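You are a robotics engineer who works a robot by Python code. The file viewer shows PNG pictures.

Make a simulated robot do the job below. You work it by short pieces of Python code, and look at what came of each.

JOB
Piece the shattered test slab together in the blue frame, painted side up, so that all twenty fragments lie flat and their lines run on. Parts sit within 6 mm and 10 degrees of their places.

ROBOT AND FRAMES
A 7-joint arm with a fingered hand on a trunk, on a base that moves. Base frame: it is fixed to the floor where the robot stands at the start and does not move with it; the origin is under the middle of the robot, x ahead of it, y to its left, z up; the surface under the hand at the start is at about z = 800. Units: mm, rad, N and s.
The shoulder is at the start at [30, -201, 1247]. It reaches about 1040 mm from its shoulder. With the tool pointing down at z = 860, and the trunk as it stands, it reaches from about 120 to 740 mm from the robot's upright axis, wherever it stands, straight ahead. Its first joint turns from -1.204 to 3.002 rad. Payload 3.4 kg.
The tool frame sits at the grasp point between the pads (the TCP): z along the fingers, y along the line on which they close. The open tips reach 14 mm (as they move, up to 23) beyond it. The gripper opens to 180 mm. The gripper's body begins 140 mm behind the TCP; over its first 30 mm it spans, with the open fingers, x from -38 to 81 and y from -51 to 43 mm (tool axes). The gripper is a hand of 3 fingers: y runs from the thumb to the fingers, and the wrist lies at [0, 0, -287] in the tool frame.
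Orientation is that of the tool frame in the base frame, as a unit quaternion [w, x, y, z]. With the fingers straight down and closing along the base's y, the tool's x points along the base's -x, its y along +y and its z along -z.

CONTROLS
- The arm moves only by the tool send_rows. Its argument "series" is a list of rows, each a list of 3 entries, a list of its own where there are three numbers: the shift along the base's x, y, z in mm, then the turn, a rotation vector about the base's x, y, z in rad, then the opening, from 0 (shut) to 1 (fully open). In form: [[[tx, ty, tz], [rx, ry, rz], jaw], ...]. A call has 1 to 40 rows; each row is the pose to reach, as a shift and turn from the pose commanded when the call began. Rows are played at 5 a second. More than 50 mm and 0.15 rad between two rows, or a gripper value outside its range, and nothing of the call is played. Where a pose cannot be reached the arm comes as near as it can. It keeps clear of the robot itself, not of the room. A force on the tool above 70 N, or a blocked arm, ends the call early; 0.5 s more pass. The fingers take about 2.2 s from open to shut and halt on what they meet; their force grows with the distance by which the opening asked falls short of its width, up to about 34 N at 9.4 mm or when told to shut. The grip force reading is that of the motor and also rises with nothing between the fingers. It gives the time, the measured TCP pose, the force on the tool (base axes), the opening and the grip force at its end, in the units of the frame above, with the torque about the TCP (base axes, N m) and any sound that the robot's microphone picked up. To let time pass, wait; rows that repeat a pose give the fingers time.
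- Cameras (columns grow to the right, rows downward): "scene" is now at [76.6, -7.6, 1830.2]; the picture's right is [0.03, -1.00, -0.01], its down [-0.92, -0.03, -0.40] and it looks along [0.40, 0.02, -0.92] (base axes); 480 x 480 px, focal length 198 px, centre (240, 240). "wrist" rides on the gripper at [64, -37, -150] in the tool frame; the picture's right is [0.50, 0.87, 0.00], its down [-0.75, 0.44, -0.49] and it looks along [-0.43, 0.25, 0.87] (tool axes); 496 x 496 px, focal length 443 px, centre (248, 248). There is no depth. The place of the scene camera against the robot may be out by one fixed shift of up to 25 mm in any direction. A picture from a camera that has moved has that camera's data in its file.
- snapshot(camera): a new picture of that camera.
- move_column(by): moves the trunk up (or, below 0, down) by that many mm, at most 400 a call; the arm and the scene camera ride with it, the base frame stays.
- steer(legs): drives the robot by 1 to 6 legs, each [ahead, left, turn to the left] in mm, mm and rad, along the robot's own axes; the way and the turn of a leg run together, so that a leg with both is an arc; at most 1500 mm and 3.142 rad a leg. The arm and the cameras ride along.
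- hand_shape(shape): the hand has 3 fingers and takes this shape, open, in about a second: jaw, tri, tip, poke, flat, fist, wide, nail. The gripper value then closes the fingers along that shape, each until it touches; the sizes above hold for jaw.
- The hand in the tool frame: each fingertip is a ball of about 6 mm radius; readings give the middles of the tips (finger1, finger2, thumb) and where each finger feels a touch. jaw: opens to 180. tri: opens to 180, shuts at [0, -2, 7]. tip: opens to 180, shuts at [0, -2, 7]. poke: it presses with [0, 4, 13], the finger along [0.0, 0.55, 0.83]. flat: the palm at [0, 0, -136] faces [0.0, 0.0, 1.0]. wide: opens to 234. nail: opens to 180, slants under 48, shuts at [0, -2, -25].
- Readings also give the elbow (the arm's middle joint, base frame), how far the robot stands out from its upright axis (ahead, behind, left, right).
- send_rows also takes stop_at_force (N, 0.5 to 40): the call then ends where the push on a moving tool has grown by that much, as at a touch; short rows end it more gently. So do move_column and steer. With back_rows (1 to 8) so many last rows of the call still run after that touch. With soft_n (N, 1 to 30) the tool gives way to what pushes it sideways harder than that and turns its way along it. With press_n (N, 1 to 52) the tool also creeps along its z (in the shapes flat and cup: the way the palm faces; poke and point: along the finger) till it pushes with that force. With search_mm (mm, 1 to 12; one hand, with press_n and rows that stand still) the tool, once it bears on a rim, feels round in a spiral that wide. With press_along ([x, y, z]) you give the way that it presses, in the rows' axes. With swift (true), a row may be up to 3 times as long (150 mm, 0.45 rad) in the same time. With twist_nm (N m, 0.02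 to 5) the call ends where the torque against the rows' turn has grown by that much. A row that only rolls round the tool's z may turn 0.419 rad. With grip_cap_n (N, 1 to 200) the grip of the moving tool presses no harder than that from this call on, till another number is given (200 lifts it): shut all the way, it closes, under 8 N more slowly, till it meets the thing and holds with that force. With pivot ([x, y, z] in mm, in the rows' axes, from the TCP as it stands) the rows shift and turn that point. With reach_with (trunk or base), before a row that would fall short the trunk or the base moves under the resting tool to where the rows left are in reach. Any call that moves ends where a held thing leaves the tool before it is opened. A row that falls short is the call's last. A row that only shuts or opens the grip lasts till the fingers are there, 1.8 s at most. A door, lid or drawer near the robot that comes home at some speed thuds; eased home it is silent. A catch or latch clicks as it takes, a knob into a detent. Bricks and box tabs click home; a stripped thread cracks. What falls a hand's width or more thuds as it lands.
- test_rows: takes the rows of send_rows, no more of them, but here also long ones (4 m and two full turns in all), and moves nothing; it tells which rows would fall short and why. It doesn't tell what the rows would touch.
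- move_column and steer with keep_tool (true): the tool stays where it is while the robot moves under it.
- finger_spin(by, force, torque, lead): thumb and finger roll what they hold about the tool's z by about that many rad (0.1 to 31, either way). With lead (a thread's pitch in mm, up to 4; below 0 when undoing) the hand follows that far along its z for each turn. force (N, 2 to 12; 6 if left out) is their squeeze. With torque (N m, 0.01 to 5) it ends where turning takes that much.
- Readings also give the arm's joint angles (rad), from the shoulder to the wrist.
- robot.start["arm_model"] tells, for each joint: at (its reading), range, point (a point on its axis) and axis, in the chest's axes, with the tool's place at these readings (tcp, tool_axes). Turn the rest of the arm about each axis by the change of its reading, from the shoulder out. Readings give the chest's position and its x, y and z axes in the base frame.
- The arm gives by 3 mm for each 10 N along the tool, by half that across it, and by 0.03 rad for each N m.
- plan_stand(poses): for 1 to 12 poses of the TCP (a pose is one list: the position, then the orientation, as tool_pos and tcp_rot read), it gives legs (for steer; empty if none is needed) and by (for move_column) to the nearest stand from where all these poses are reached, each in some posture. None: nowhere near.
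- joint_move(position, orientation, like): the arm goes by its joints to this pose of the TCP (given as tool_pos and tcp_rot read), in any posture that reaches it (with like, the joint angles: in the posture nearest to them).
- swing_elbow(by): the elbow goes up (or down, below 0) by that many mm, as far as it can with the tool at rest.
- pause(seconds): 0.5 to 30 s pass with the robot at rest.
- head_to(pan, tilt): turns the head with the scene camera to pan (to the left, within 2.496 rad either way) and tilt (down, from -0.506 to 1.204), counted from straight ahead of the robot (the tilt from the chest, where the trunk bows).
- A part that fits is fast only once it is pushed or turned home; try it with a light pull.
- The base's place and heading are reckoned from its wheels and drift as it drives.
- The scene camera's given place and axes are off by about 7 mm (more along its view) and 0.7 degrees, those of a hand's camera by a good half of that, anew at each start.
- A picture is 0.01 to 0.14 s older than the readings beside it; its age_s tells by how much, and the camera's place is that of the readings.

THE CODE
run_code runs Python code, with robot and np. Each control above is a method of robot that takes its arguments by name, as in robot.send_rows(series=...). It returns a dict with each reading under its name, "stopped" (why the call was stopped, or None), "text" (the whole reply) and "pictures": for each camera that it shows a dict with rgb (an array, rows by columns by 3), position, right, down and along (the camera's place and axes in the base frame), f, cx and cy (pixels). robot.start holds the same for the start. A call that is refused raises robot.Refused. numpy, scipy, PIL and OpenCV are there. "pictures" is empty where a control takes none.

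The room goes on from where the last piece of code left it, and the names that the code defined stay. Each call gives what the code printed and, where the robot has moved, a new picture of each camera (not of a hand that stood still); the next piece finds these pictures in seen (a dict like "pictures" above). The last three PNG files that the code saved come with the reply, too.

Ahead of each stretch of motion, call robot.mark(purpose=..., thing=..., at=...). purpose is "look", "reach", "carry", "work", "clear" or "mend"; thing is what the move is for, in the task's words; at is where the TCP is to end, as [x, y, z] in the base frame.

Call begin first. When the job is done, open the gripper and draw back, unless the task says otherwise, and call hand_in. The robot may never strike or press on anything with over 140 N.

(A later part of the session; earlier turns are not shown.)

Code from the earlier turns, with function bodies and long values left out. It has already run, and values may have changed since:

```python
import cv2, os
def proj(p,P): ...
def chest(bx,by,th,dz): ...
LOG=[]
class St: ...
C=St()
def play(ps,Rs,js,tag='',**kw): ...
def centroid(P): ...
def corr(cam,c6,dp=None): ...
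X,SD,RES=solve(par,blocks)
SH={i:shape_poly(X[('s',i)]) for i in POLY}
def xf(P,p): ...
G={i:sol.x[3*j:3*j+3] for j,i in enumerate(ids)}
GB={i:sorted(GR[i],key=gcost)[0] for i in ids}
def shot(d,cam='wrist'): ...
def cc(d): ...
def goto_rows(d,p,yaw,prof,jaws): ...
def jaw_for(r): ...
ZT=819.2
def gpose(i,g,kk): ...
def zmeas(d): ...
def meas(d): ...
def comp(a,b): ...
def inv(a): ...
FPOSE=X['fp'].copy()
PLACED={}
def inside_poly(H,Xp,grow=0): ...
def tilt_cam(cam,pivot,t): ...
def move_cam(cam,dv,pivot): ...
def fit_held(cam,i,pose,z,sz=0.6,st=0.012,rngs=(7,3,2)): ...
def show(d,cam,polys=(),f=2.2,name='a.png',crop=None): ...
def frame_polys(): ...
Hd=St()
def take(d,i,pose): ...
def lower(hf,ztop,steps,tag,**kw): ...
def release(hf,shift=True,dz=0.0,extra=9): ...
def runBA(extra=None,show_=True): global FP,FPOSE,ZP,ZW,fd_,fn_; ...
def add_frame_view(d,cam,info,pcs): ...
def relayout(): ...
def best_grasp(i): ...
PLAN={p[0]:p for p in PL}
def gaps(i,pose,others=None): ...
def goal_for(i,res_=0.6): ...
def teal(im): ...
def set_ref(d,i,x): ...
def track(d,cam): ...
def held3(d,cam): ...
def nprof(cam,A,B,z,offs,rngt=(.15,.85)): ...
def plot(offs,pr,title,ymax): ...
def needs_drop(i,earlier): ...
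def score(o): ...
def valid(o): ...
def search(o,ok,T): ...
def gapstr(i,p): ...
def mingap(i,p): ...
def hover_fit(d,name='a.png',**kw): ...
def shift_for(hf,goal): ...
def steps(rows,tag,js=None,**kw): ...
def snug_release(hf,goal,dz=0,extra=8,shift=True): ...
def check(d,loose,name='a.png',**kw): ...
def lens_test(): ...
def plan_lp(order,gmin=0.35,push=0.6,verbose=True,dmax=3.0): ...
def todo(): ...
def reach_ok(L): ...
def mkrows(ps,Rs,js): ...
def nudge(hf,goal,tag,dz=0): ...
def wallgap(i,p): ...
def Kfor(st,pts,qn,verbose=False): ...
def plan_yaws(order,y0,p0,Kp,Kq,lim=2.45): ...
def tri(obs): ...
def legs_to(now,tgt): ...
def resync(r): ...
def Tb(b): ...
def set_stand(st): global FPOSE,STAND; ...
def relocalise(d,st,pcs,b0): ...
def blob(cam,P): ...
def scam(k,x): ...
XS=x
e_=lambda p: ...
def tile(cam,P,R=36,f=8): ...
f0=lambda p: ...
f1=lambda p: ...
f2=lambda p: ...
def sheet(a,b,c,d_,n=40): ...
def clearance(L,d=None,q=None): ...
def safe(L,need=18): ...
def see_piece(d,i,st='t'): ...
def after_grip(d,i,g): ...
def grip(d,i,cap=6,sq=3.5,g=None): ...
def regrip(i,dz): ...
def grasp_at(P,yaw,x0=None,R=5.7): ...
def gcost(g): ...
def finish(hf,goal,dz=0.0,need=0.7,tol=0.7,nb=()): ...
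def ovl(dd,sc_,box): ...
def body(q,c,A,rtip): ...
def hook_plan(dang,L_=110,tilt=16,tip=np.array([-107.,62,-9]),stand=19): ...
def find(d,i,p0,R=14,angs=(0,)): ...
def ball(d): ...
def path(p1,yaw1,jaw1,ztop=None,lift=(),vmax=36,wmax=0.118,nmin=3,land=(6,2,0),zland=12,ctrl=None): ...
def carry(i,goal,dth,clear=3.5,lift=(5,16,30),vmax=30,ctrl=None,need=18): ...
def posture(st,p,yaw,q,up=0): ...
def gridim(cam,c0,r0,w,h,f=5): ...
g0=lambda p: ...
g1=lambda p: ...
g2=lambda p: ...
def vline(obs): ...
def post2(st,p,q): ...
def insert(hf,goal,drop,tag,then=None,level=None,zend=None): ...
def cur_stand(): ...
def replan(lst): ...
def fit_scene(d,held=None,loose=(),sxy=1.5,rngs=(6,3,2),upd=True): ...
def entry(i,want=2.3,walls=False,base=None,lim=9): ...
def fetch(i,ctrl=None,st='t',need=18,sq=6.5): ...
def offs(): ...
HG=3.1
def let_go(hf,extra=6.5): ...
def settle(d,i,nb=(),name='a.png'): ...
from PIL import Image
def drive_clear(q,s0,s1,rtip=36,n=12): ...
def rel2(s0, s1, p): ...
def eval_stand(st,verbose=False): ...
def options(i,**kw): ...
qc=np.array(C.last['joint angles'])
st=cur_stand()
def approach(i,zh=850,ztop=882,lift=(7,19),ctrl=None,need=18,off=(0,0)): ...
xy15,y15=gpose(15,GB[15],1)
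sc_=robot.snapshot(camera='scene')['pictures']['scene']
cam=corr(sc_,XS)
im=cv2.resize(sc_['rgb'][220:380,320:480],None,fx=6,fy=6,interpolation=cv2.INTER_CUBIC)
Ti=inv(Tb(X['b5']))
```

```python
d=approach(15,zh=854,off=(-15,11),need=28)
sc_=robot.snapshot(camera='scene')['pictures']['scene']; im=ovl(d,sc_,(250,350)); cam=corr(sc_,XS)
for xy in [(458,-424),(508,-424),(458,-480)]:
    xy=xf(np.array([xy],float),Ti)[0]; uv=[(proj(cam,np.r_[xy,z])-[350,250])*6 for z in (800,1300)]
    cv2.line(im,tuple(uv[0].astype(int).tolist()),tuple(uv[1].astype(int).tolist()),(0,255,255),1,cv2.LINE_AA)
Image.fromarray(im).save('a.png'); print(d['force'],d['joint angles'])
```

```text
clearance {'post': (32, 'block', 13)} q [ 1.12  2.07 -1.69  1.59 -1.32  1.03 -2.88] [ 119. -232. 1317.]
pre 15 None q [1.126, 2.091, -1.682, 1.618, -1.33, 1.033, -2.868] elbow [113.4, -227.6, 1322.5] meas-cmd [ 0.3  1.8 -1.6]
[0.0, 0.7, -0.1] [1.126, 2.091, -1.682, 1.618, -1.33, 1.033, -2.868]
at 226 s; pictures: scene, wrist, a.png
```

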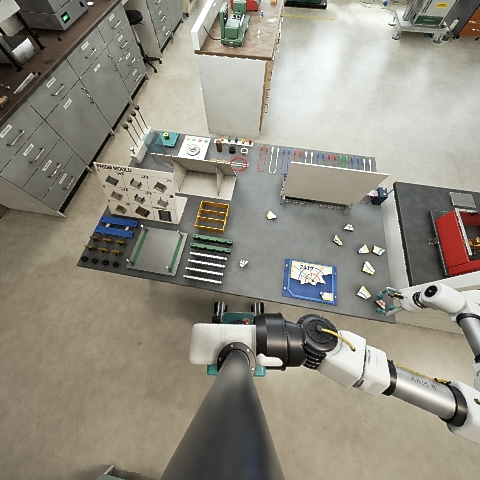

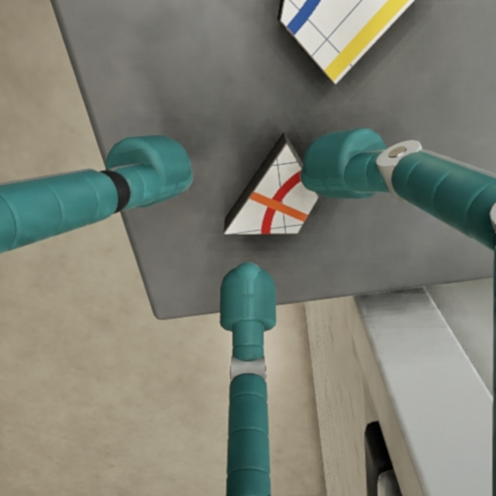

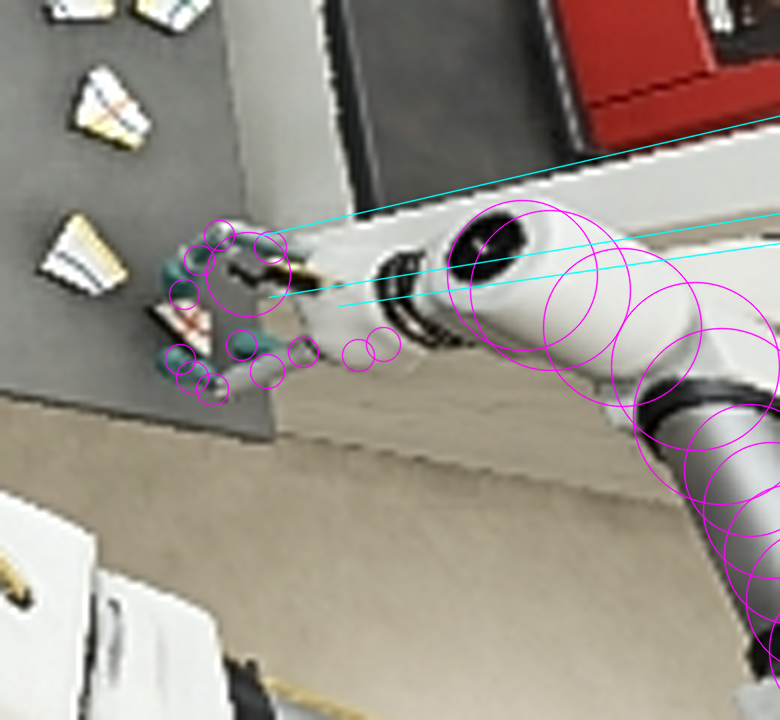

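```python
cw=cc(d); polys=[]
for xy in [(458,-424),(508,-424),(458,-480)]:
    xy=xf(np.array([xy],float),Ti)[0]; polys.append((np.array([np.r_[xy,760],np.r_[xy,900]]),(255,0,255)))
show(d,cw,polys,name='a.png',f=1.8)
def az(cam,uv):
    r_=np.array(cam['along'])+np.array(cam['right'])*(uv[0]-cam['cx'])/cam['f']+np.array(cam['down'])*(uv[1]-cam['cy'])/cam['f']; return np.degrees(np.arctan2(r_[1],r_[0]))
print(cw['position'],[round(az(cw,uv),1) for uv in [(355,297),(400,385),(455,496),(425,287),(490,400)]])
for xy in [(458,-424),(508,-424)]:
    v_=xf(np.array([xy],float),Ti)[0]-cw['position'][:2]; print(np.degrees(np.arctan2(v_[1],v_[0])),np.linalg.norm(v_))
```

```text
[ 425.6349 -263.6861 1001.3547] [np.float64(-78.6), np.float64(-76.8), np.float64(-75.6), np.float64(-65.9), np.float64(-66.4)]
-79.59035231872154 163.88317979146598
-63.76173369457751 180.07056422144507
at 226 s; pictures: a.png
```

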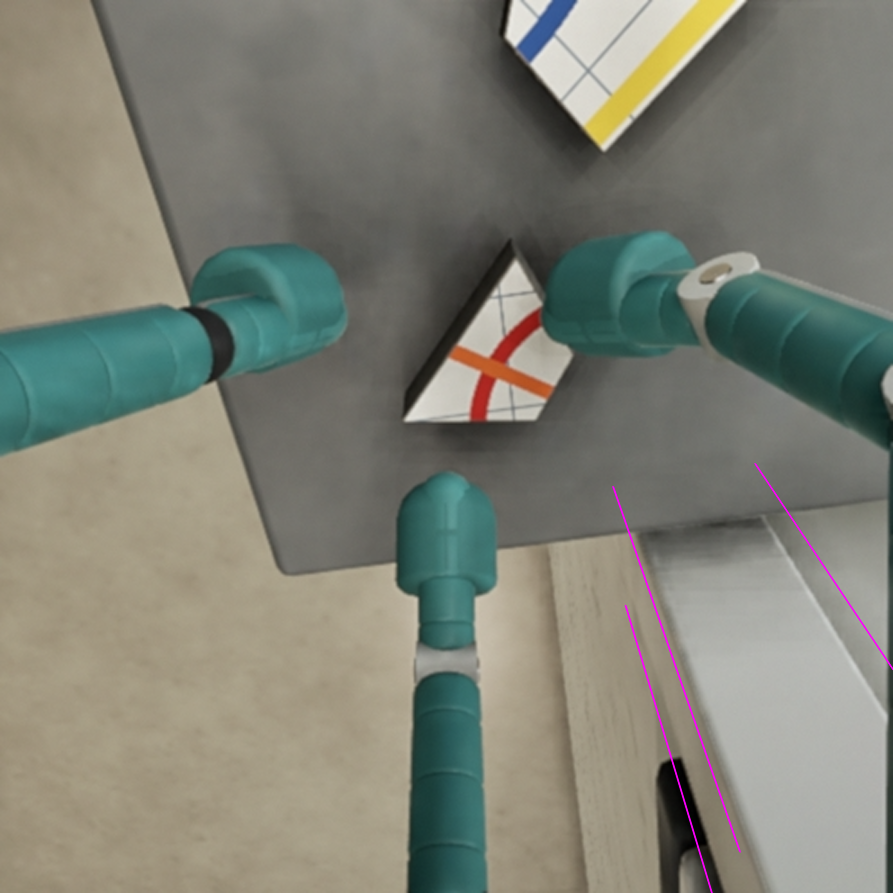

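```python
see_piece(d,15)
def grip(d,i,cap=6,sq=3.5,g=None):
    g=g or best_grasp(i); xy,yaw=gpose(i,g,PLAN[i][1]); GB[i]=g; tgt=np.r_[xy,ZT+HG-0.5*d.get('dz',0)]
    j=jaw_for(g['r']+5); jg=(2*(g['r']-6)-sq)/180; far=np.linalg.norm(xy-meas(d)[0][:2])>8
    prof=([(.55,.08)] if far else [])+[(1,.25),(1,.62),(1,.9),(1,1),(1,1),(1,1)]
    ps,Rs,js,ny=goto_rows(d,tgt,yaw,prof,[j]*(len(prof)-2)+[jg,jg])
    d=play(ps,Rs,js,tag='grip%d'%i,grip_cap_n=cap); C.yaw=ny; d['cmd']=np.r_[C.p,C.yaw]; shot(d); return after_grip(d,i,g)
d=grip(d,15,cap=7.9,sq=6.5); print(d['ok'],Hd.h,d['joint angles'])
```

```text
seen 15 0.67 [-0.22   1.017  0.004] [-0.2  0.  -0.1 -0.2  0.   0.  -0.3 -0.1]
gap, margin [1.8917 2.0869] rms 0.278
  v [ 0.112 -0.19   0.294 -0.002 -0.    -0.   ] res 0.22
grip: gap 28.6 want 28.5 gf 7.7 touch [[12.3, 7.6, 7.0], [-13.9, 7.2, 6.5], [-0.3, -15.1, 6.2]] F [-0.04, 0.09, 0.0] meas-cmd [ 1.8  2.5 -0.9]
  moved [ 1.105 -0.591  0.001] tilt [-0.001  0.003] h vis 3.72 h read 3.59 res 0.1
True 3.65902880447004 [1.166, 2.009, -1.759, 1.531, -1.33, 0.995, -2.883]
at 229 s; pictures: scene, wrist, b.png
```

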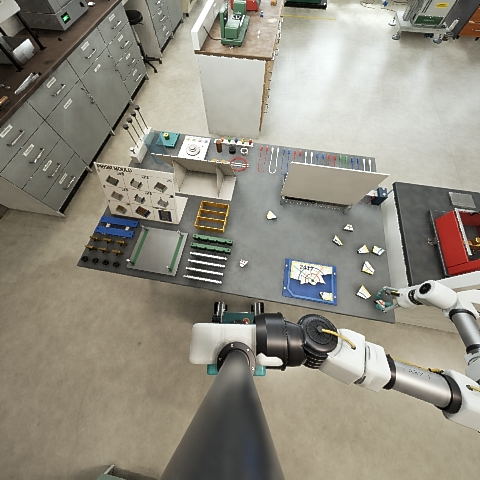

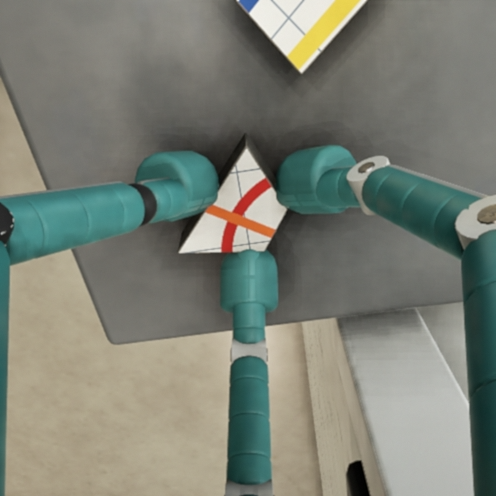

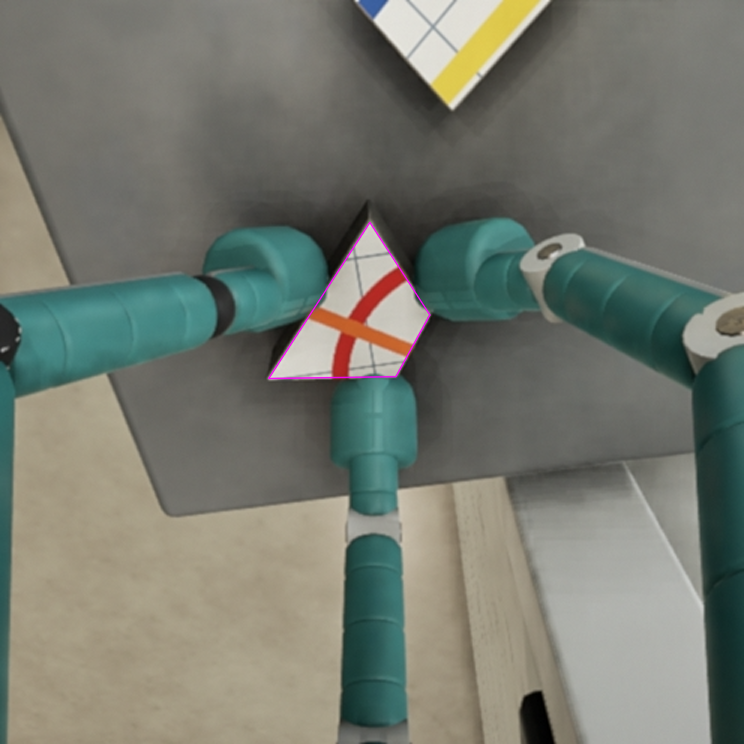

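```python
e=entry(15); d=carry(15,e,0.01,ctrl=(415,-190),need=14); hf=hover_fit(d)
```

```text
entry 15 (np.float64(-3.0), np.float64(-0.5)) 10*:3.9/4.1 17*:2.3/3.3
  clearance {'post': (18, 'block', 2), 'counter': (109, 'finger', 0)} q [ 1.06  1.7  -1.43  2.32 -1.8   1.24 -1.67] [ 248. -251. 1261.]
hov 15 None q [1.014, 1.709, -1.381, 2.332, -1.796, 1.227, -1.655] gf 7.8 gap 29.7
hov15  F [0.0, -0.4, -1.0] dv [-0.086 -0.953  0.985  0.    -0.001 -0.001] nf 6 rms 1.1 tool-cmd [ 0.77  0.6  -0.79]
  top z 845.36 (+20.1) h 4.0 tilt [-0.013  0.023] slip [-0.48  0.45 -0.3  -0.03 -0.01  0.  ] rms 4.3 | off [-1.63 -1.4 ] 0.1 | gaps 10*:2.2/2.4 17*:1.4/2.4
at 233 s; pictures: scene, wrist, a.png
```

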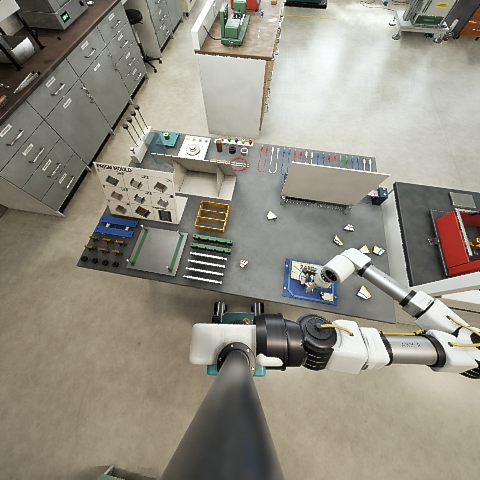

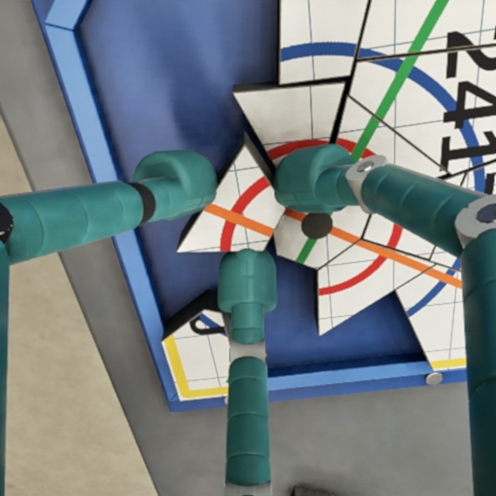

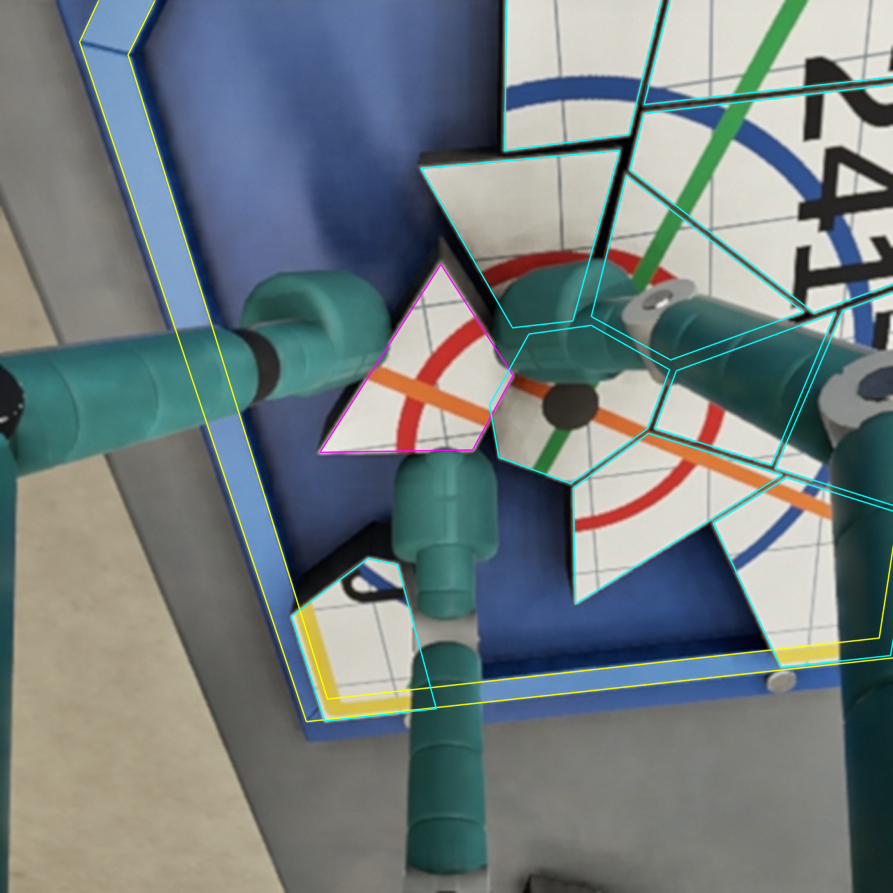

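```python
g=G[15]+np.array([1.6,1.0,0]); print(gapstr(15,g))
d=insert(hf,G[15]+np.array([-3.0,-1.6,0]),True,'low15',then=g); hf=hover_fit(d,loose=[17,10],rngs=(10,5,3,2)); offs()
```

```text
10*:0.9/1.0 17*:-2.5/-1.5
  insert shift [-1.37 -0.15] -0.002 [  0.   -1.8  -3.8  -5.8 -10.2] [  3.34   2.26 -10.17  -0.  ]
low15  F [0.1, -0.3, -1.1] dv [-0.951 -1.319 -0.645  0.    -0.001 -0.001] nf 6 rms 1.2 tool-cmd [ 0.62  0.52 -1.27]
  top z 834.57 (+9.3) h 4.2 tilt [-0.019  0.019] slip [-0.76  0.22 -0.44 -0.02 -0.02 -0.01] rms 4.1 | off [1.29 0.74] -0.4 | gaps 10*:1.0/1.1 17*:0.1/0.1
{20: (0.8, 0.5, 0.0), 5: (0.8, 0.2, -0.2), 7: (0.5, 0.0, -0.2), 3: (0.1, 1.1, -0.1), 2: (0.8, 1.1, 0.0), 1: (-1.3, -0.8, 0.3), 17: (0.3, 1.6, -0.5), 18: (0.6, 1.6, 0.0), 16: (1.5, 0.5, 0.2), 6: (1.1, 0.9, 0.2), 10: (1.7, 0.7, -0.9)}
at 235 s; pictures: scene, wrist, a.png
```

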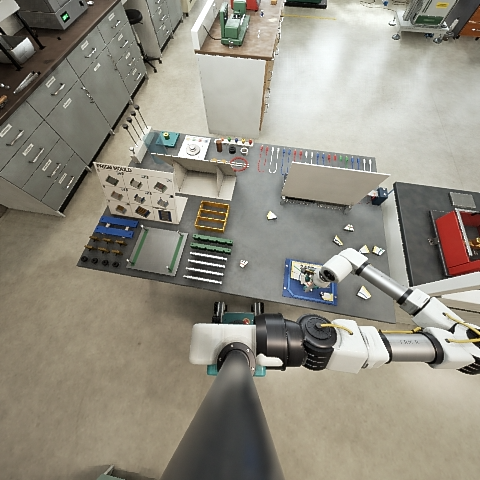

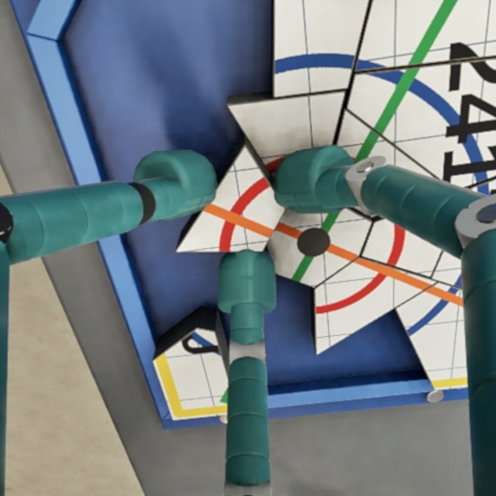

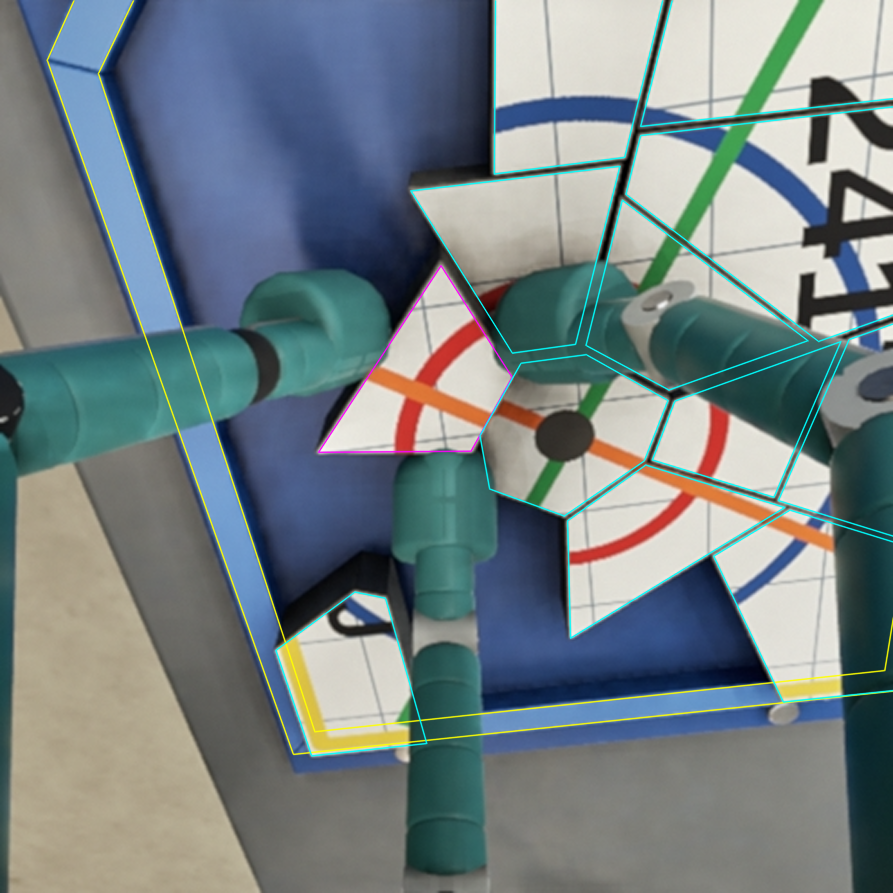

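```python
d=let_go(hf); _=settle(d,15,nb=[17,10]); options(9)
```

```text
drop shift [-2.39 -1.56] 1.2
rel15 F [0.0, -0.09, -0.43] gap 35.1 dv [-0.866 -1.329 -0.581  0.    -0.002 -0.001] nf 6 {'F': 1.2, 20: 1.3, 5: 0.3, 7: 0.1, 3: 0.3, 2: 0.5, 1: 0.4, 17: 0.1, 18: 1.1, 16: 0.2, 6: 0.9, 10: 0.9, 15: 0.2} tool-cmd [ 0.59  0.5  -0.99]
   15 off [-1.04 -0.85] 0.8 gaps 10*:2.2/2.6 17*:3.5/3.8 | z -0.20 tilt [-0.004 -0.005]
   17 off [0.99 1.34] 0.1 gaps 10*:1.4/1.5 15*:3.8/3.5 18*:0.3/0.4 2*:0.4/0.5 20*:0.9/0.9 | z +0.05 tilt [ 0.008 -0.003]
   10 off [1.78 0.59] -0.7 gaps 17*:1.5/1.4 15*:2.6/2.2 6*:0.4/-0.0 16*:0.6/0.4 18*:1.1/0.7 | z +0.30 tilt [0.021 0.004]
{20: (0.9, 0.5, 0.0), 5: (0.8, 0.2, -0.2), 7: (0.5, 0.0, -0.2), 3: (0.1, 1.1, -0.1), 2: (0.9, 1.1, 0.1), 1: (-1.3, -0.8, 0.3), 17: (1.0, 1.3, 0.1), 18: (0.6, 1.6, -0.0), 16: (1.5, 0.5, 0.2), 6: (1.2, 0.8, 0.2), 10: (1.8, 0.6, -0.7), 15: (-1.0, -0.8, 0.8)}
9 0 0.36 37 {'post': (120, 'forearm', 20), 'board': (30, 'wrist', 32)} j7 0.82 j4 0.45 dth 1.22
9 1 2.45 20 {'board': (-8, 'camera', 15)} j7 -1.27 j4 0.45 dth 1.22
9 2 4.55 19 {'post': (120, 'forearm', 9), 'board': (71, 'hand', 14)} j7 -2.95 j4 0.89 dth 1.22
9 3 6.64 29 {'board': (78, 'finger', 24), 'counter': (85, 'camera', 24)} j7 -2.89 j4 0.08 dth 1.22
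at 237 s; pictures: scene, wrist, a.png
```

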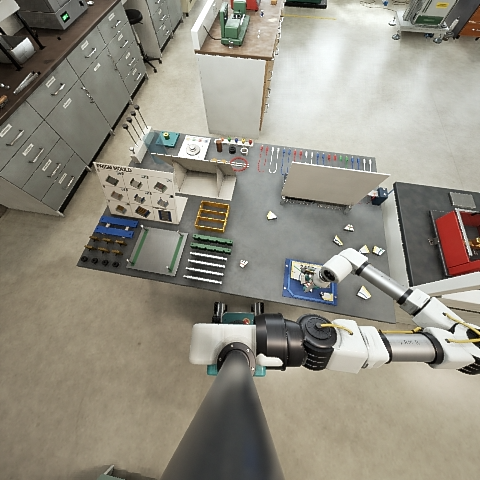

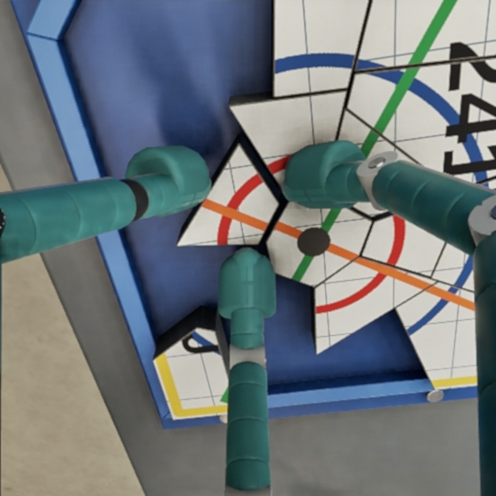

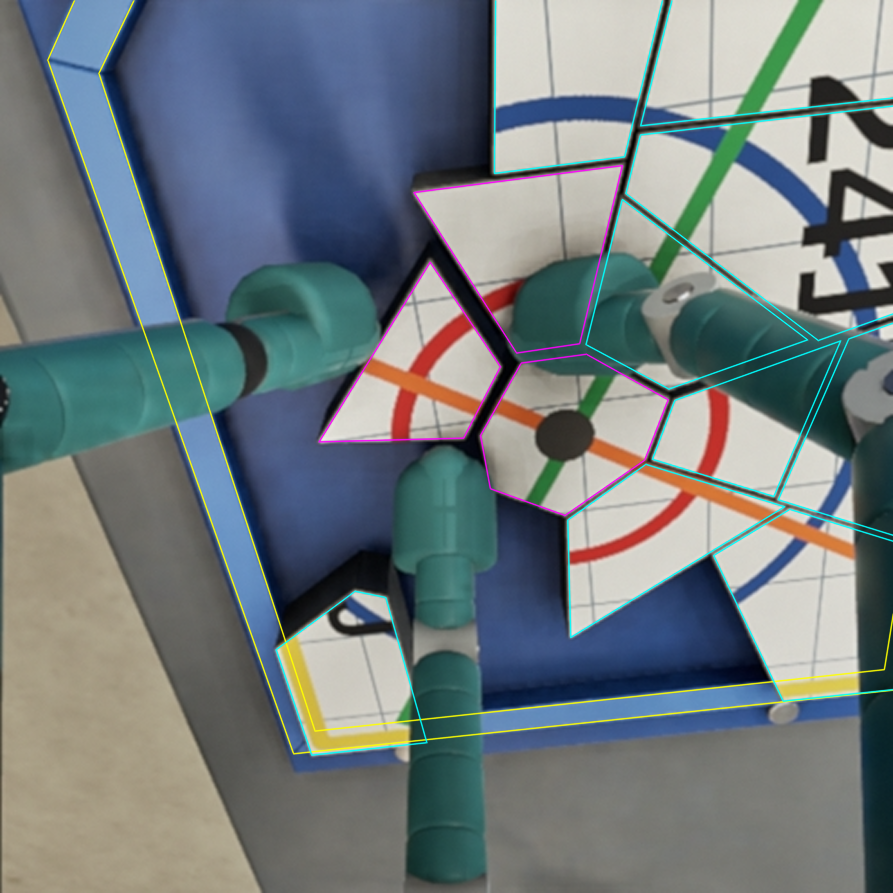

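```python
PLAN[9]=(9,0,0.36,1.22); d=fetch(9)
```

```text
clearance {'post': (120, 'forearm', 20), 'board': (30, 'wrist', 32)} q [ 1.29  0.96 -1.21  0.5  -1.75  1.46  0.85] [ 488. -134. 1181.]
pre 9 None q [1.307, 0.981, -1.267, 0.555, -1.71, 1.466, 0.883] elbow [484.4, -137.5, 1185.1] meas-cmd [ 0.1 -0.2 -1.5]
seen 9 0.74 [-0.032  0.546  0.001] [-0.1 -0.1 -0.1 -0.1  0.  -0.1 -0.2 -0.1]
gap, margin [1.9013 2.0818] rms 0.28
  v [-0.042 -0.191  0.227 -0.    -0.    -0.   ] res 0.08
grip: gap 32.2 want 31.5 gf 5.6 touch [[13.8, 8.5, 7.5], [-14.0, 8.4, 7.0], [0.3, -17.0, 7.2]] F [-0.23, -0.07, -0.02] meas-cmd [ 0.2 -0.2 -0.5]
  moved [0.203 0.224 0.006] tilt [-0.003 -0.002] h vis 2.83 h read 3.99 res 0.2
at 247 s; pictures: scene, wrist, b.png
```

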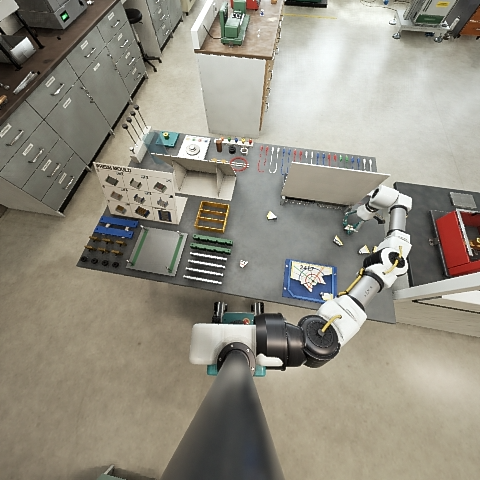

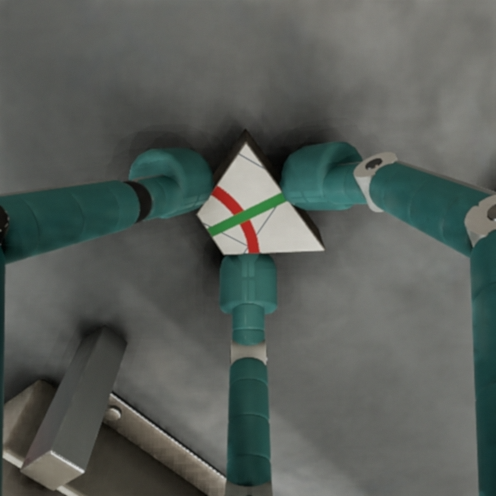

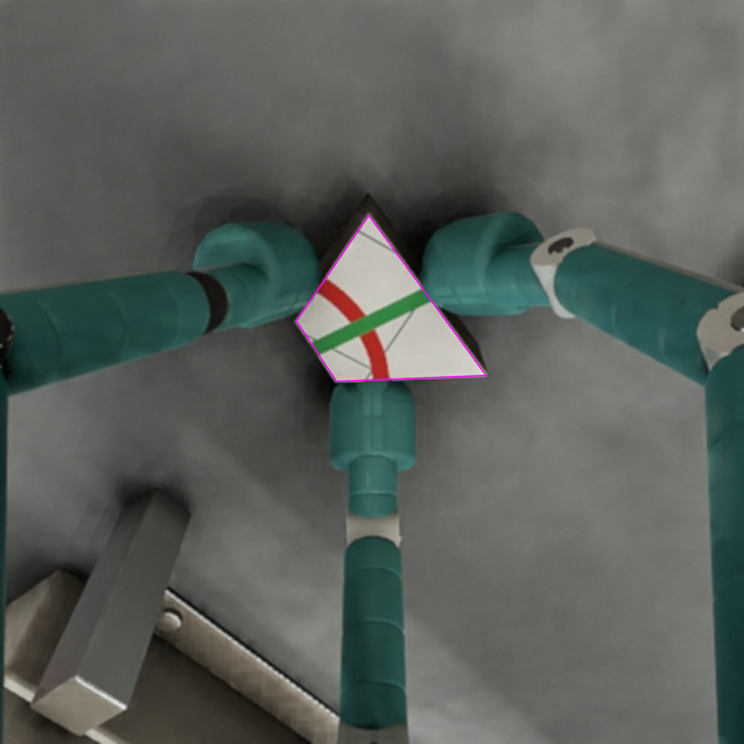

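```python
e=entry(9,want=2.6); d=carry(9,e,1.22); hf=hover_fit(d)
```

```text
entry 9 (np.float64(-2.0), np.float64(1.0)) 10*:2.2/2.4 6*:4.0/4.0 1*:2.2/2.2
  clearance {'board': (32, 'wrist', 2), 'post': (114, 'forearm', 8)} q [ 1.01  1.82 -1.42  2.23 -1.73  1.15  0.58] [ 215. -249. 1286.]
hov 9 None q [1.042, 1.805, -1.429, 2.244, -1.744, 1.182, 0.618] gf 4.9 gap 32.7
hov9  F [-0.4, 0.7, 0.2] dv [-0.036 -0.056  0.581  0.002 -0.001 -0.001] nf 8 rms 0.9 tool-cmd [0.43 0.07 0.12]
  top z 846.80 (+21.6) h 3.3 tilt [ 0.015 -0.026] slip [ 0.24 -0.21 -0.39  0.03 -0.01  0.  ] rms 4.2 | off [-0.73  0.18] -0.2 | gaps 10*:2.1/2.3 6*:2.7/2.5 1*:2.1/2.1
at 253 s; pictures: scene, wrist, a.png
```

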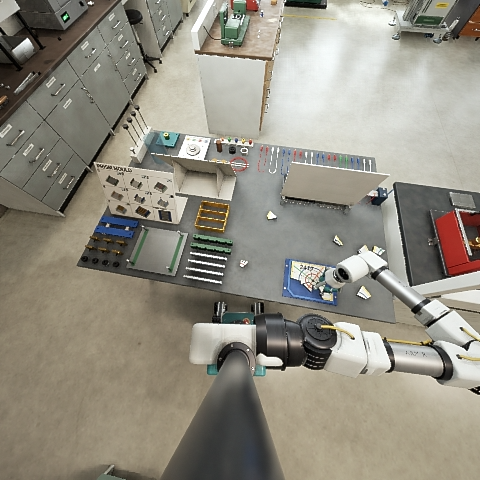

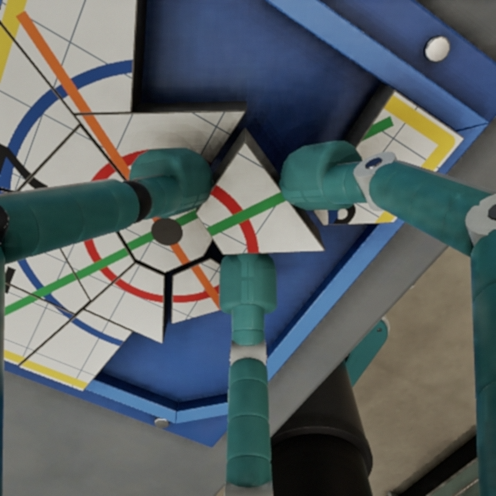

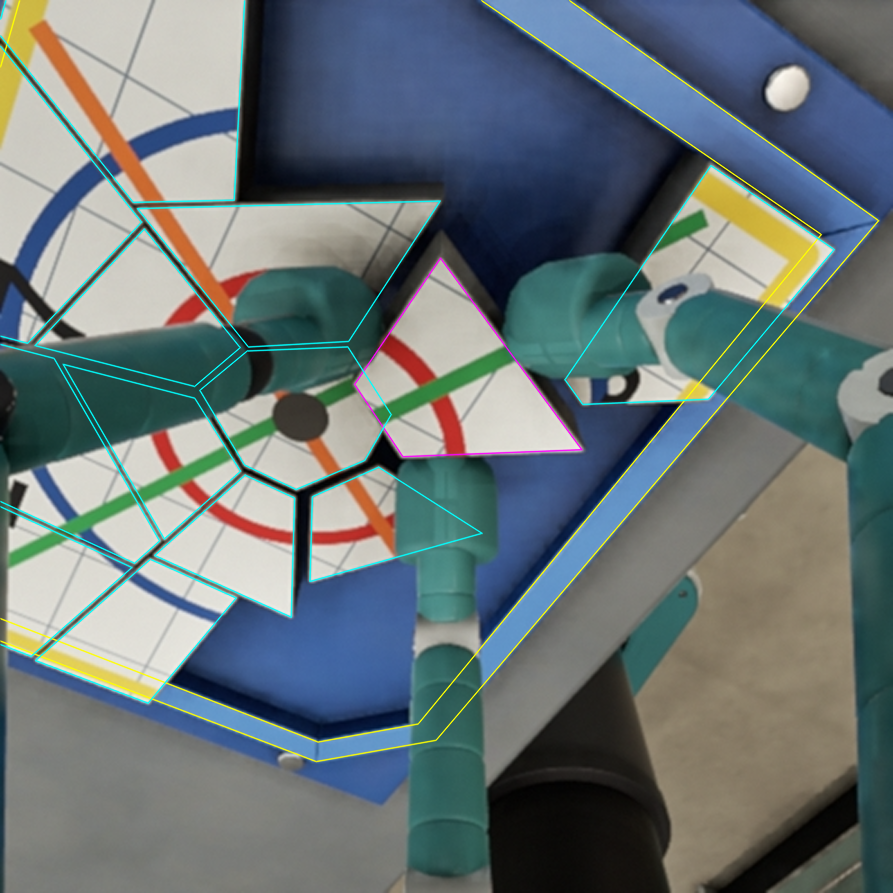

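```python
g=G[9]+np.array([1.7,0.5,0]); print(gapstr(9,g))
d=insert(hf,hf['now'],True,'low9',then=g); hf=hover_fit(d,rngs=(10,5,3,2))
```

```text
10*:0.6/0.8 6*:0.2/0.2 1*:3.2/3.2
  insert shift [-0.  0.] 0.0 [ -3.3  -5.3  -7.3 -10.8] [  2.44   0.23 -10.83   0.  ]
low9  F [-0.6, -0.3, -0.7] dv [-1.068 -1.907 -0.058  0.001 -0.001 -0.001] nf 7 rms 1.0 tool-cmd [ 0.07 -0.17 -0.37]
  top z 835.59 (+10.4) h 3.1 tilt [ 0.015 -0.025] slip [ 0.2  -0.22 -0.28  0.02 -0.01  0.  ] rms 3.8 | off [1.35 0.19] 0.1 | gaps 10*:0.9/1.2 6*:0.5/0.5 1*:2.8/2.8
at 254 s; pictures: scene, wrist, a.png
```

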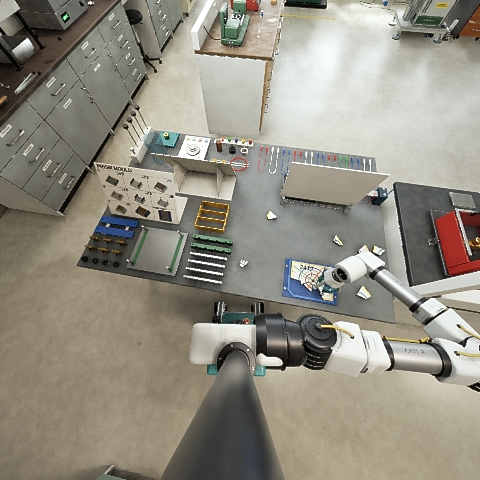

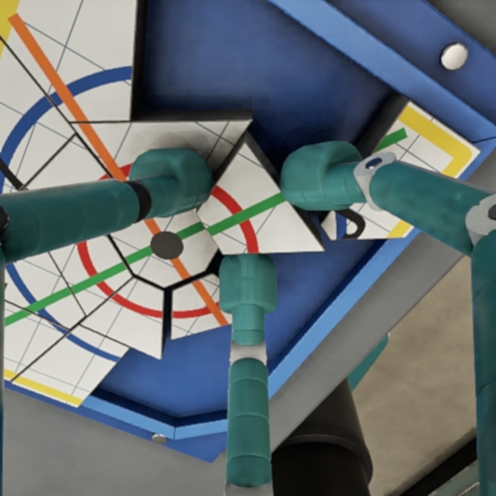

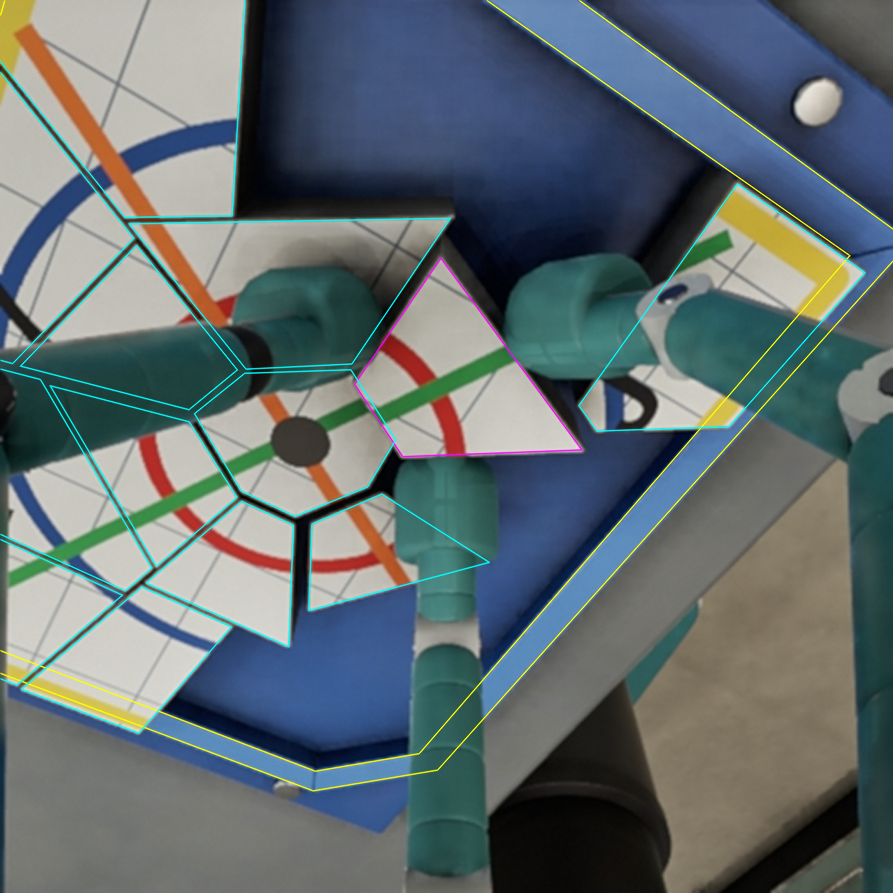

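```python
d=let_go(hf); _=settle(d,9,nb=[10,15]); options(19); options(12)
# plan view
def planview(extra=(),name='b.png',s_=4):
    im=np.full((820,980,3),255,np.uint8); P_=lambda P:np.round(np.c_[490-P[:,1]*s_,410-P[:,0]*s_]*16).astype(np.int32)
    for j in G:
        pp=PLACED.get(j,G[j]); P=xf(SH[j],pp)
        if j in PLACED: cv2.fillPoly(im,[P_(P)],(190,190,190),cv2.LINE_AA,4)
        else: cv2.polylines(im,[P_(P)],True,(0,160,0),1,cv2.LINE_AA,4)
        c_=P_(P.mean(0)[None])[0]//16; cv2.putText(im,str(j),tuple(c_.tolist()),0,.6,(0,0,0),1,cv2.LINE_AA)
    for j,pp in extra: cv2.polylines(im,[P_(xf(SH[j],pp))],True,(255,0,0),1,cv2.LINE_AA,4)
    for P,_c in frame_polys(): cv2.polylines(im,[P_(xf(np.array(P)[:,:2],inv(FPOSE)))],True,(0,0,255),1,cv2.LINE_AA,4)
    Image.fromarray(im).save(name)
planview()
```

```text
drop shift [0.3  1.08] -1.5
rel9 F [-0.47, 0.1, -0.36] gap 38.0 dv [-1.109 -1.957 -0.072  0.001 -0.002 -0.001] nf 7 {'F': 0.9, 20: 0.9, 5: 0.0, 7: 0.4, 3: 0.2, 2: 0.2, 1: 0.4, 17: 0.3, 18: 0.5, 16: 0.1, 6: 0.3, 10: 0.4, 15: 0.2, 9: 0.4} tool-cmd [ 0.21 -0.22 -0.11]
   9 off [1.65 1.29] -1.4 gaps 10*:0.5/0.1 6*:0.8/0.0 1*:4.6/4.5 | z -0.26 tilt [-0.002 -0.001]
   10 off [1.85 0.64] -0.2 gaps 17*:1.2/1.2 15*:2.5/2.2 9*:0.1/0.5 6*:0.3/0.1 16*:0.4/0.4 18*:0.6/0.4 | z -0.60 tilt [-0.    -0.002]
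   15 off [-1.06 -1.02] 0.8 gaps 10*:2.2/2.5 17*:3.4/3.7 | z -0.07 tilt [ 0.004 -0.005]
{20: (0.8, 0.5, 0.0), 5: (0.8, 0.1, -0.2), 7: (0.5, -0.0, -0.2), 3: (0.1, 1.0, -0.1), 2: (0.9, 1.1, 0.1), 1: (-1.3, -0.9, 0.2), 17: (0.9, 1.1, 0.0), 18: (0.6, 1.3, 0.1), 16: (1.4, 0.4, 0.1), 6: (1.1, 0.8, 0.2), 10: (1.9, 0.6, -0.2), 15: (-1.1, -1.0, 0.8), 9: (1.7, 1.3, -1.4)}
19 -1 -0.79 26 {} j7 2.95 j4 2.17 dth -2.65
19 0 1.3 18 {} j7 1.75 j4 1.98 dth -2.65
19 1 3.4 22 {} j7 -0.32 j4 1.98 dth -2.65
19 2 5.49 40 {} j7 -2.39 j4 1.98 dth -2.65
12 -1 -1.0 28 {'post': (45, 'forearm', 20), 'counter': (74, 'finger', 27)} j7 2.0 j4 0.6 dth -2.82
12 0 1.09 17 {'post': (45, 'forearm', 11), 'counter': (74, 'finger', 16)} j7 -0.1 j4 0.6 dth -2.82
12 1 3.19 20 {'post': (45, 'forearm', 14), 'counter': (74, 'finger', 19)} j7 -2.19 j4 0.6 dth -2.82
12 2 5.28 38 {'post': (64, 'forearm', 23)} j7 -2.95 j4 1.33 dth -2.82
at 256 s; pictures: scene, wrist, a.png, b.png
```

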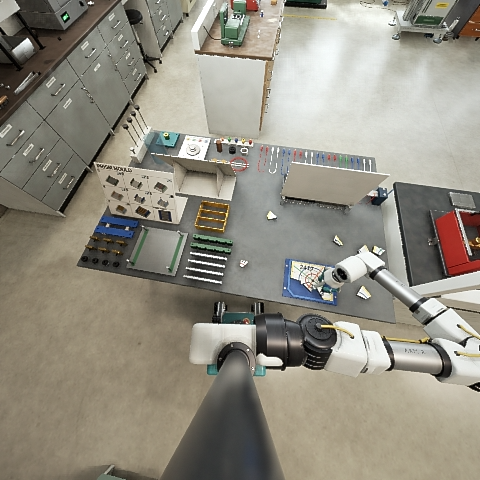

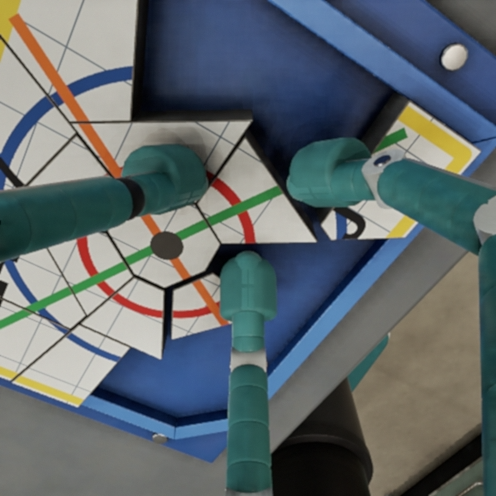

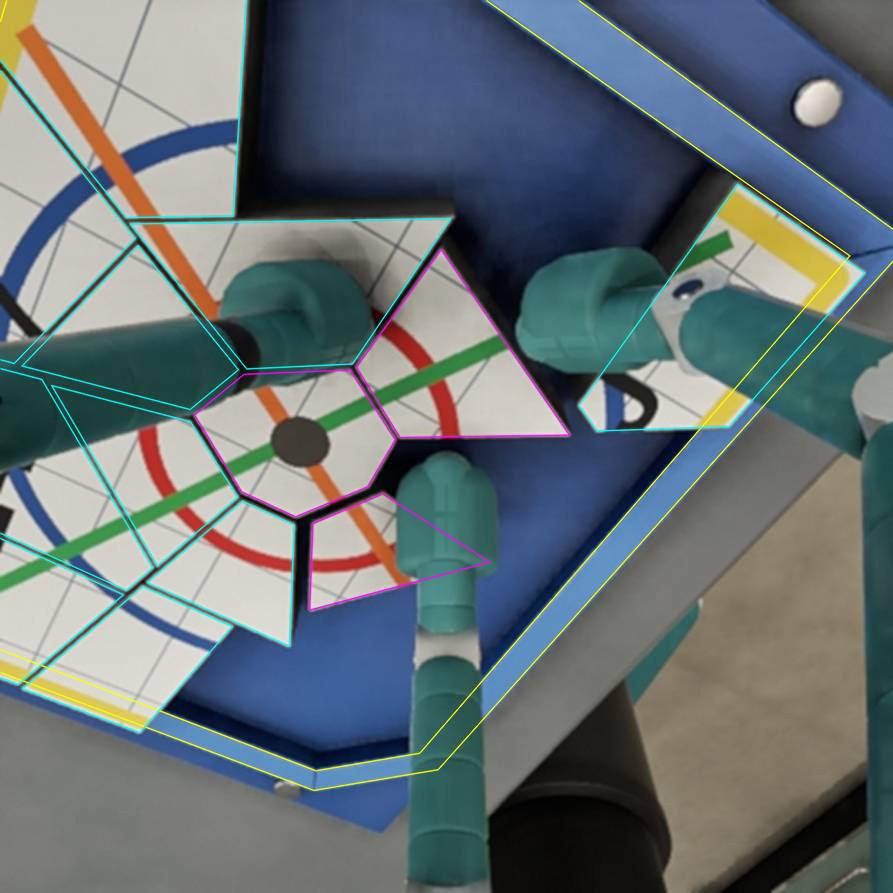

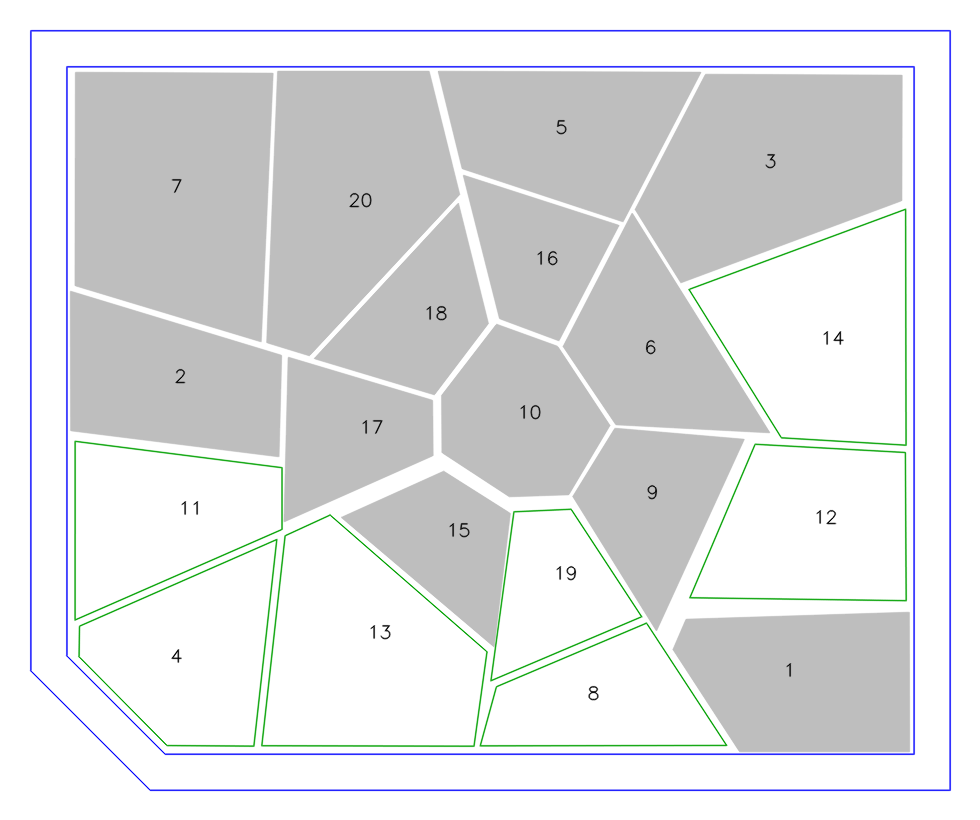

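```python
def list_grasps(i,step=3,top=6):
    gs=[grasp_at(SH[i],np.radians(a)) for a in range(0,120,step)]
    for g_ in gs:
        if gcost(g_)<1.7: print(i,round(np.degrees(g_['yaw'])),'r',round(g_['r'],1),'vm',round(g_['vm'],1),'ang',round(g_['ang']),'w',round(g_['w'],2),g_['k'],'mu',g_['mu'],round(g_['mu_eq'],2),g_['nf'].round(2),round(gcost(g_),2))
list_grasps(12)
def draw_grasps(items,name='b.png'):
    ims=[]
    for i,g_ in items:
        im=np.full((450,450,3),255,np.uint8); P_=lambda P:np.round(np.c_[225+P[:,0]*5,225-P[:,1]*5]).astype(np.int32)
        cv2.polylines(im,[P_(SH[i])],True,(0,0,0),1,cv2.LINE_AA); cv2.circle(im,tuple(P_(centroid(SH[i])[None])[0].tolist()),4,(255,0,0),-1)
        for b_ in g_['B']:
            cv2.circle(im,tuple(P_(b_[None])[0].tolist()),28,(0,150,150),1,cv2.LINE_AA); cv2.line(im,tuple(P_(b_[None])[0].tolist()),tuple(P_(g_['c'][None])[0].tolist()),(0,150,150),1,cv2.LINE_AA)
        cv2.putText(im,'%d %d'%(i,np.degrees(g_['yaw'])),(5,20),0,.6,(0,0,0)); ims.append(im)
    Image.fromarray(np.hstack(ims)).save(name)
draw_grasps([(12,GB[12]),(12,grasp_at(SH[12],np.radians(96))),(12,grasp_at(SH[12],np.radians(30)))])
```

```text
12 60 r 28.5 vm 0.4 ang 20 w 0.23 [1 3 2] mu 0.05 0.35 [1.   0.93 0.4 ] 1.21
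12 63 r 28.5 vm 1.4 ang 23 w 0.2 [1 3 2] mu 0.05 0.43 [1.   0.93 0.4 ] 1.1
12 66 r 28.6 vm 1.3 ang 26 w 0.18 [1 3 2] mu 0.2 0.5 [1.   0.93 0.4 ] 1.63
12 75 r 29.0 vm -3.1 ang 6 w 0.14 [1 3 2] mu 0.05 0.11 [0.9  1.   0.89] 1.62
12 78 r 29.0 vm -3.7 ang 9 w 0.14 [1 0 2] mu 0.02 0.16 [0.72 0.99 1.  ] 1.64
12 90 r 28.4 vm 3.5 ang 37 w 0.22 [1 0 2] mu 0.2 0.75 [0.04 0.98 1.  ] 1.66
12 93 r 28.3 vm 5.6 ang 34 w 0.25 [1 0 2] mu 0.2 0.65 [0.04 0.98 1.  ] 1.22
12 96 r 28.2 vm 7.7 ang 31 w 0.28 [1 0 2] mu 0.3 0.56 [0.04 0.98 1.  ] 1.35
12 99 r 28.2 vm 9.8 ang 30 w 0.32 [1 0 2] mu 0.3 0.62 [0.04 0.98 1.  ] 1.37
at 256 s; pictures: b.png
```

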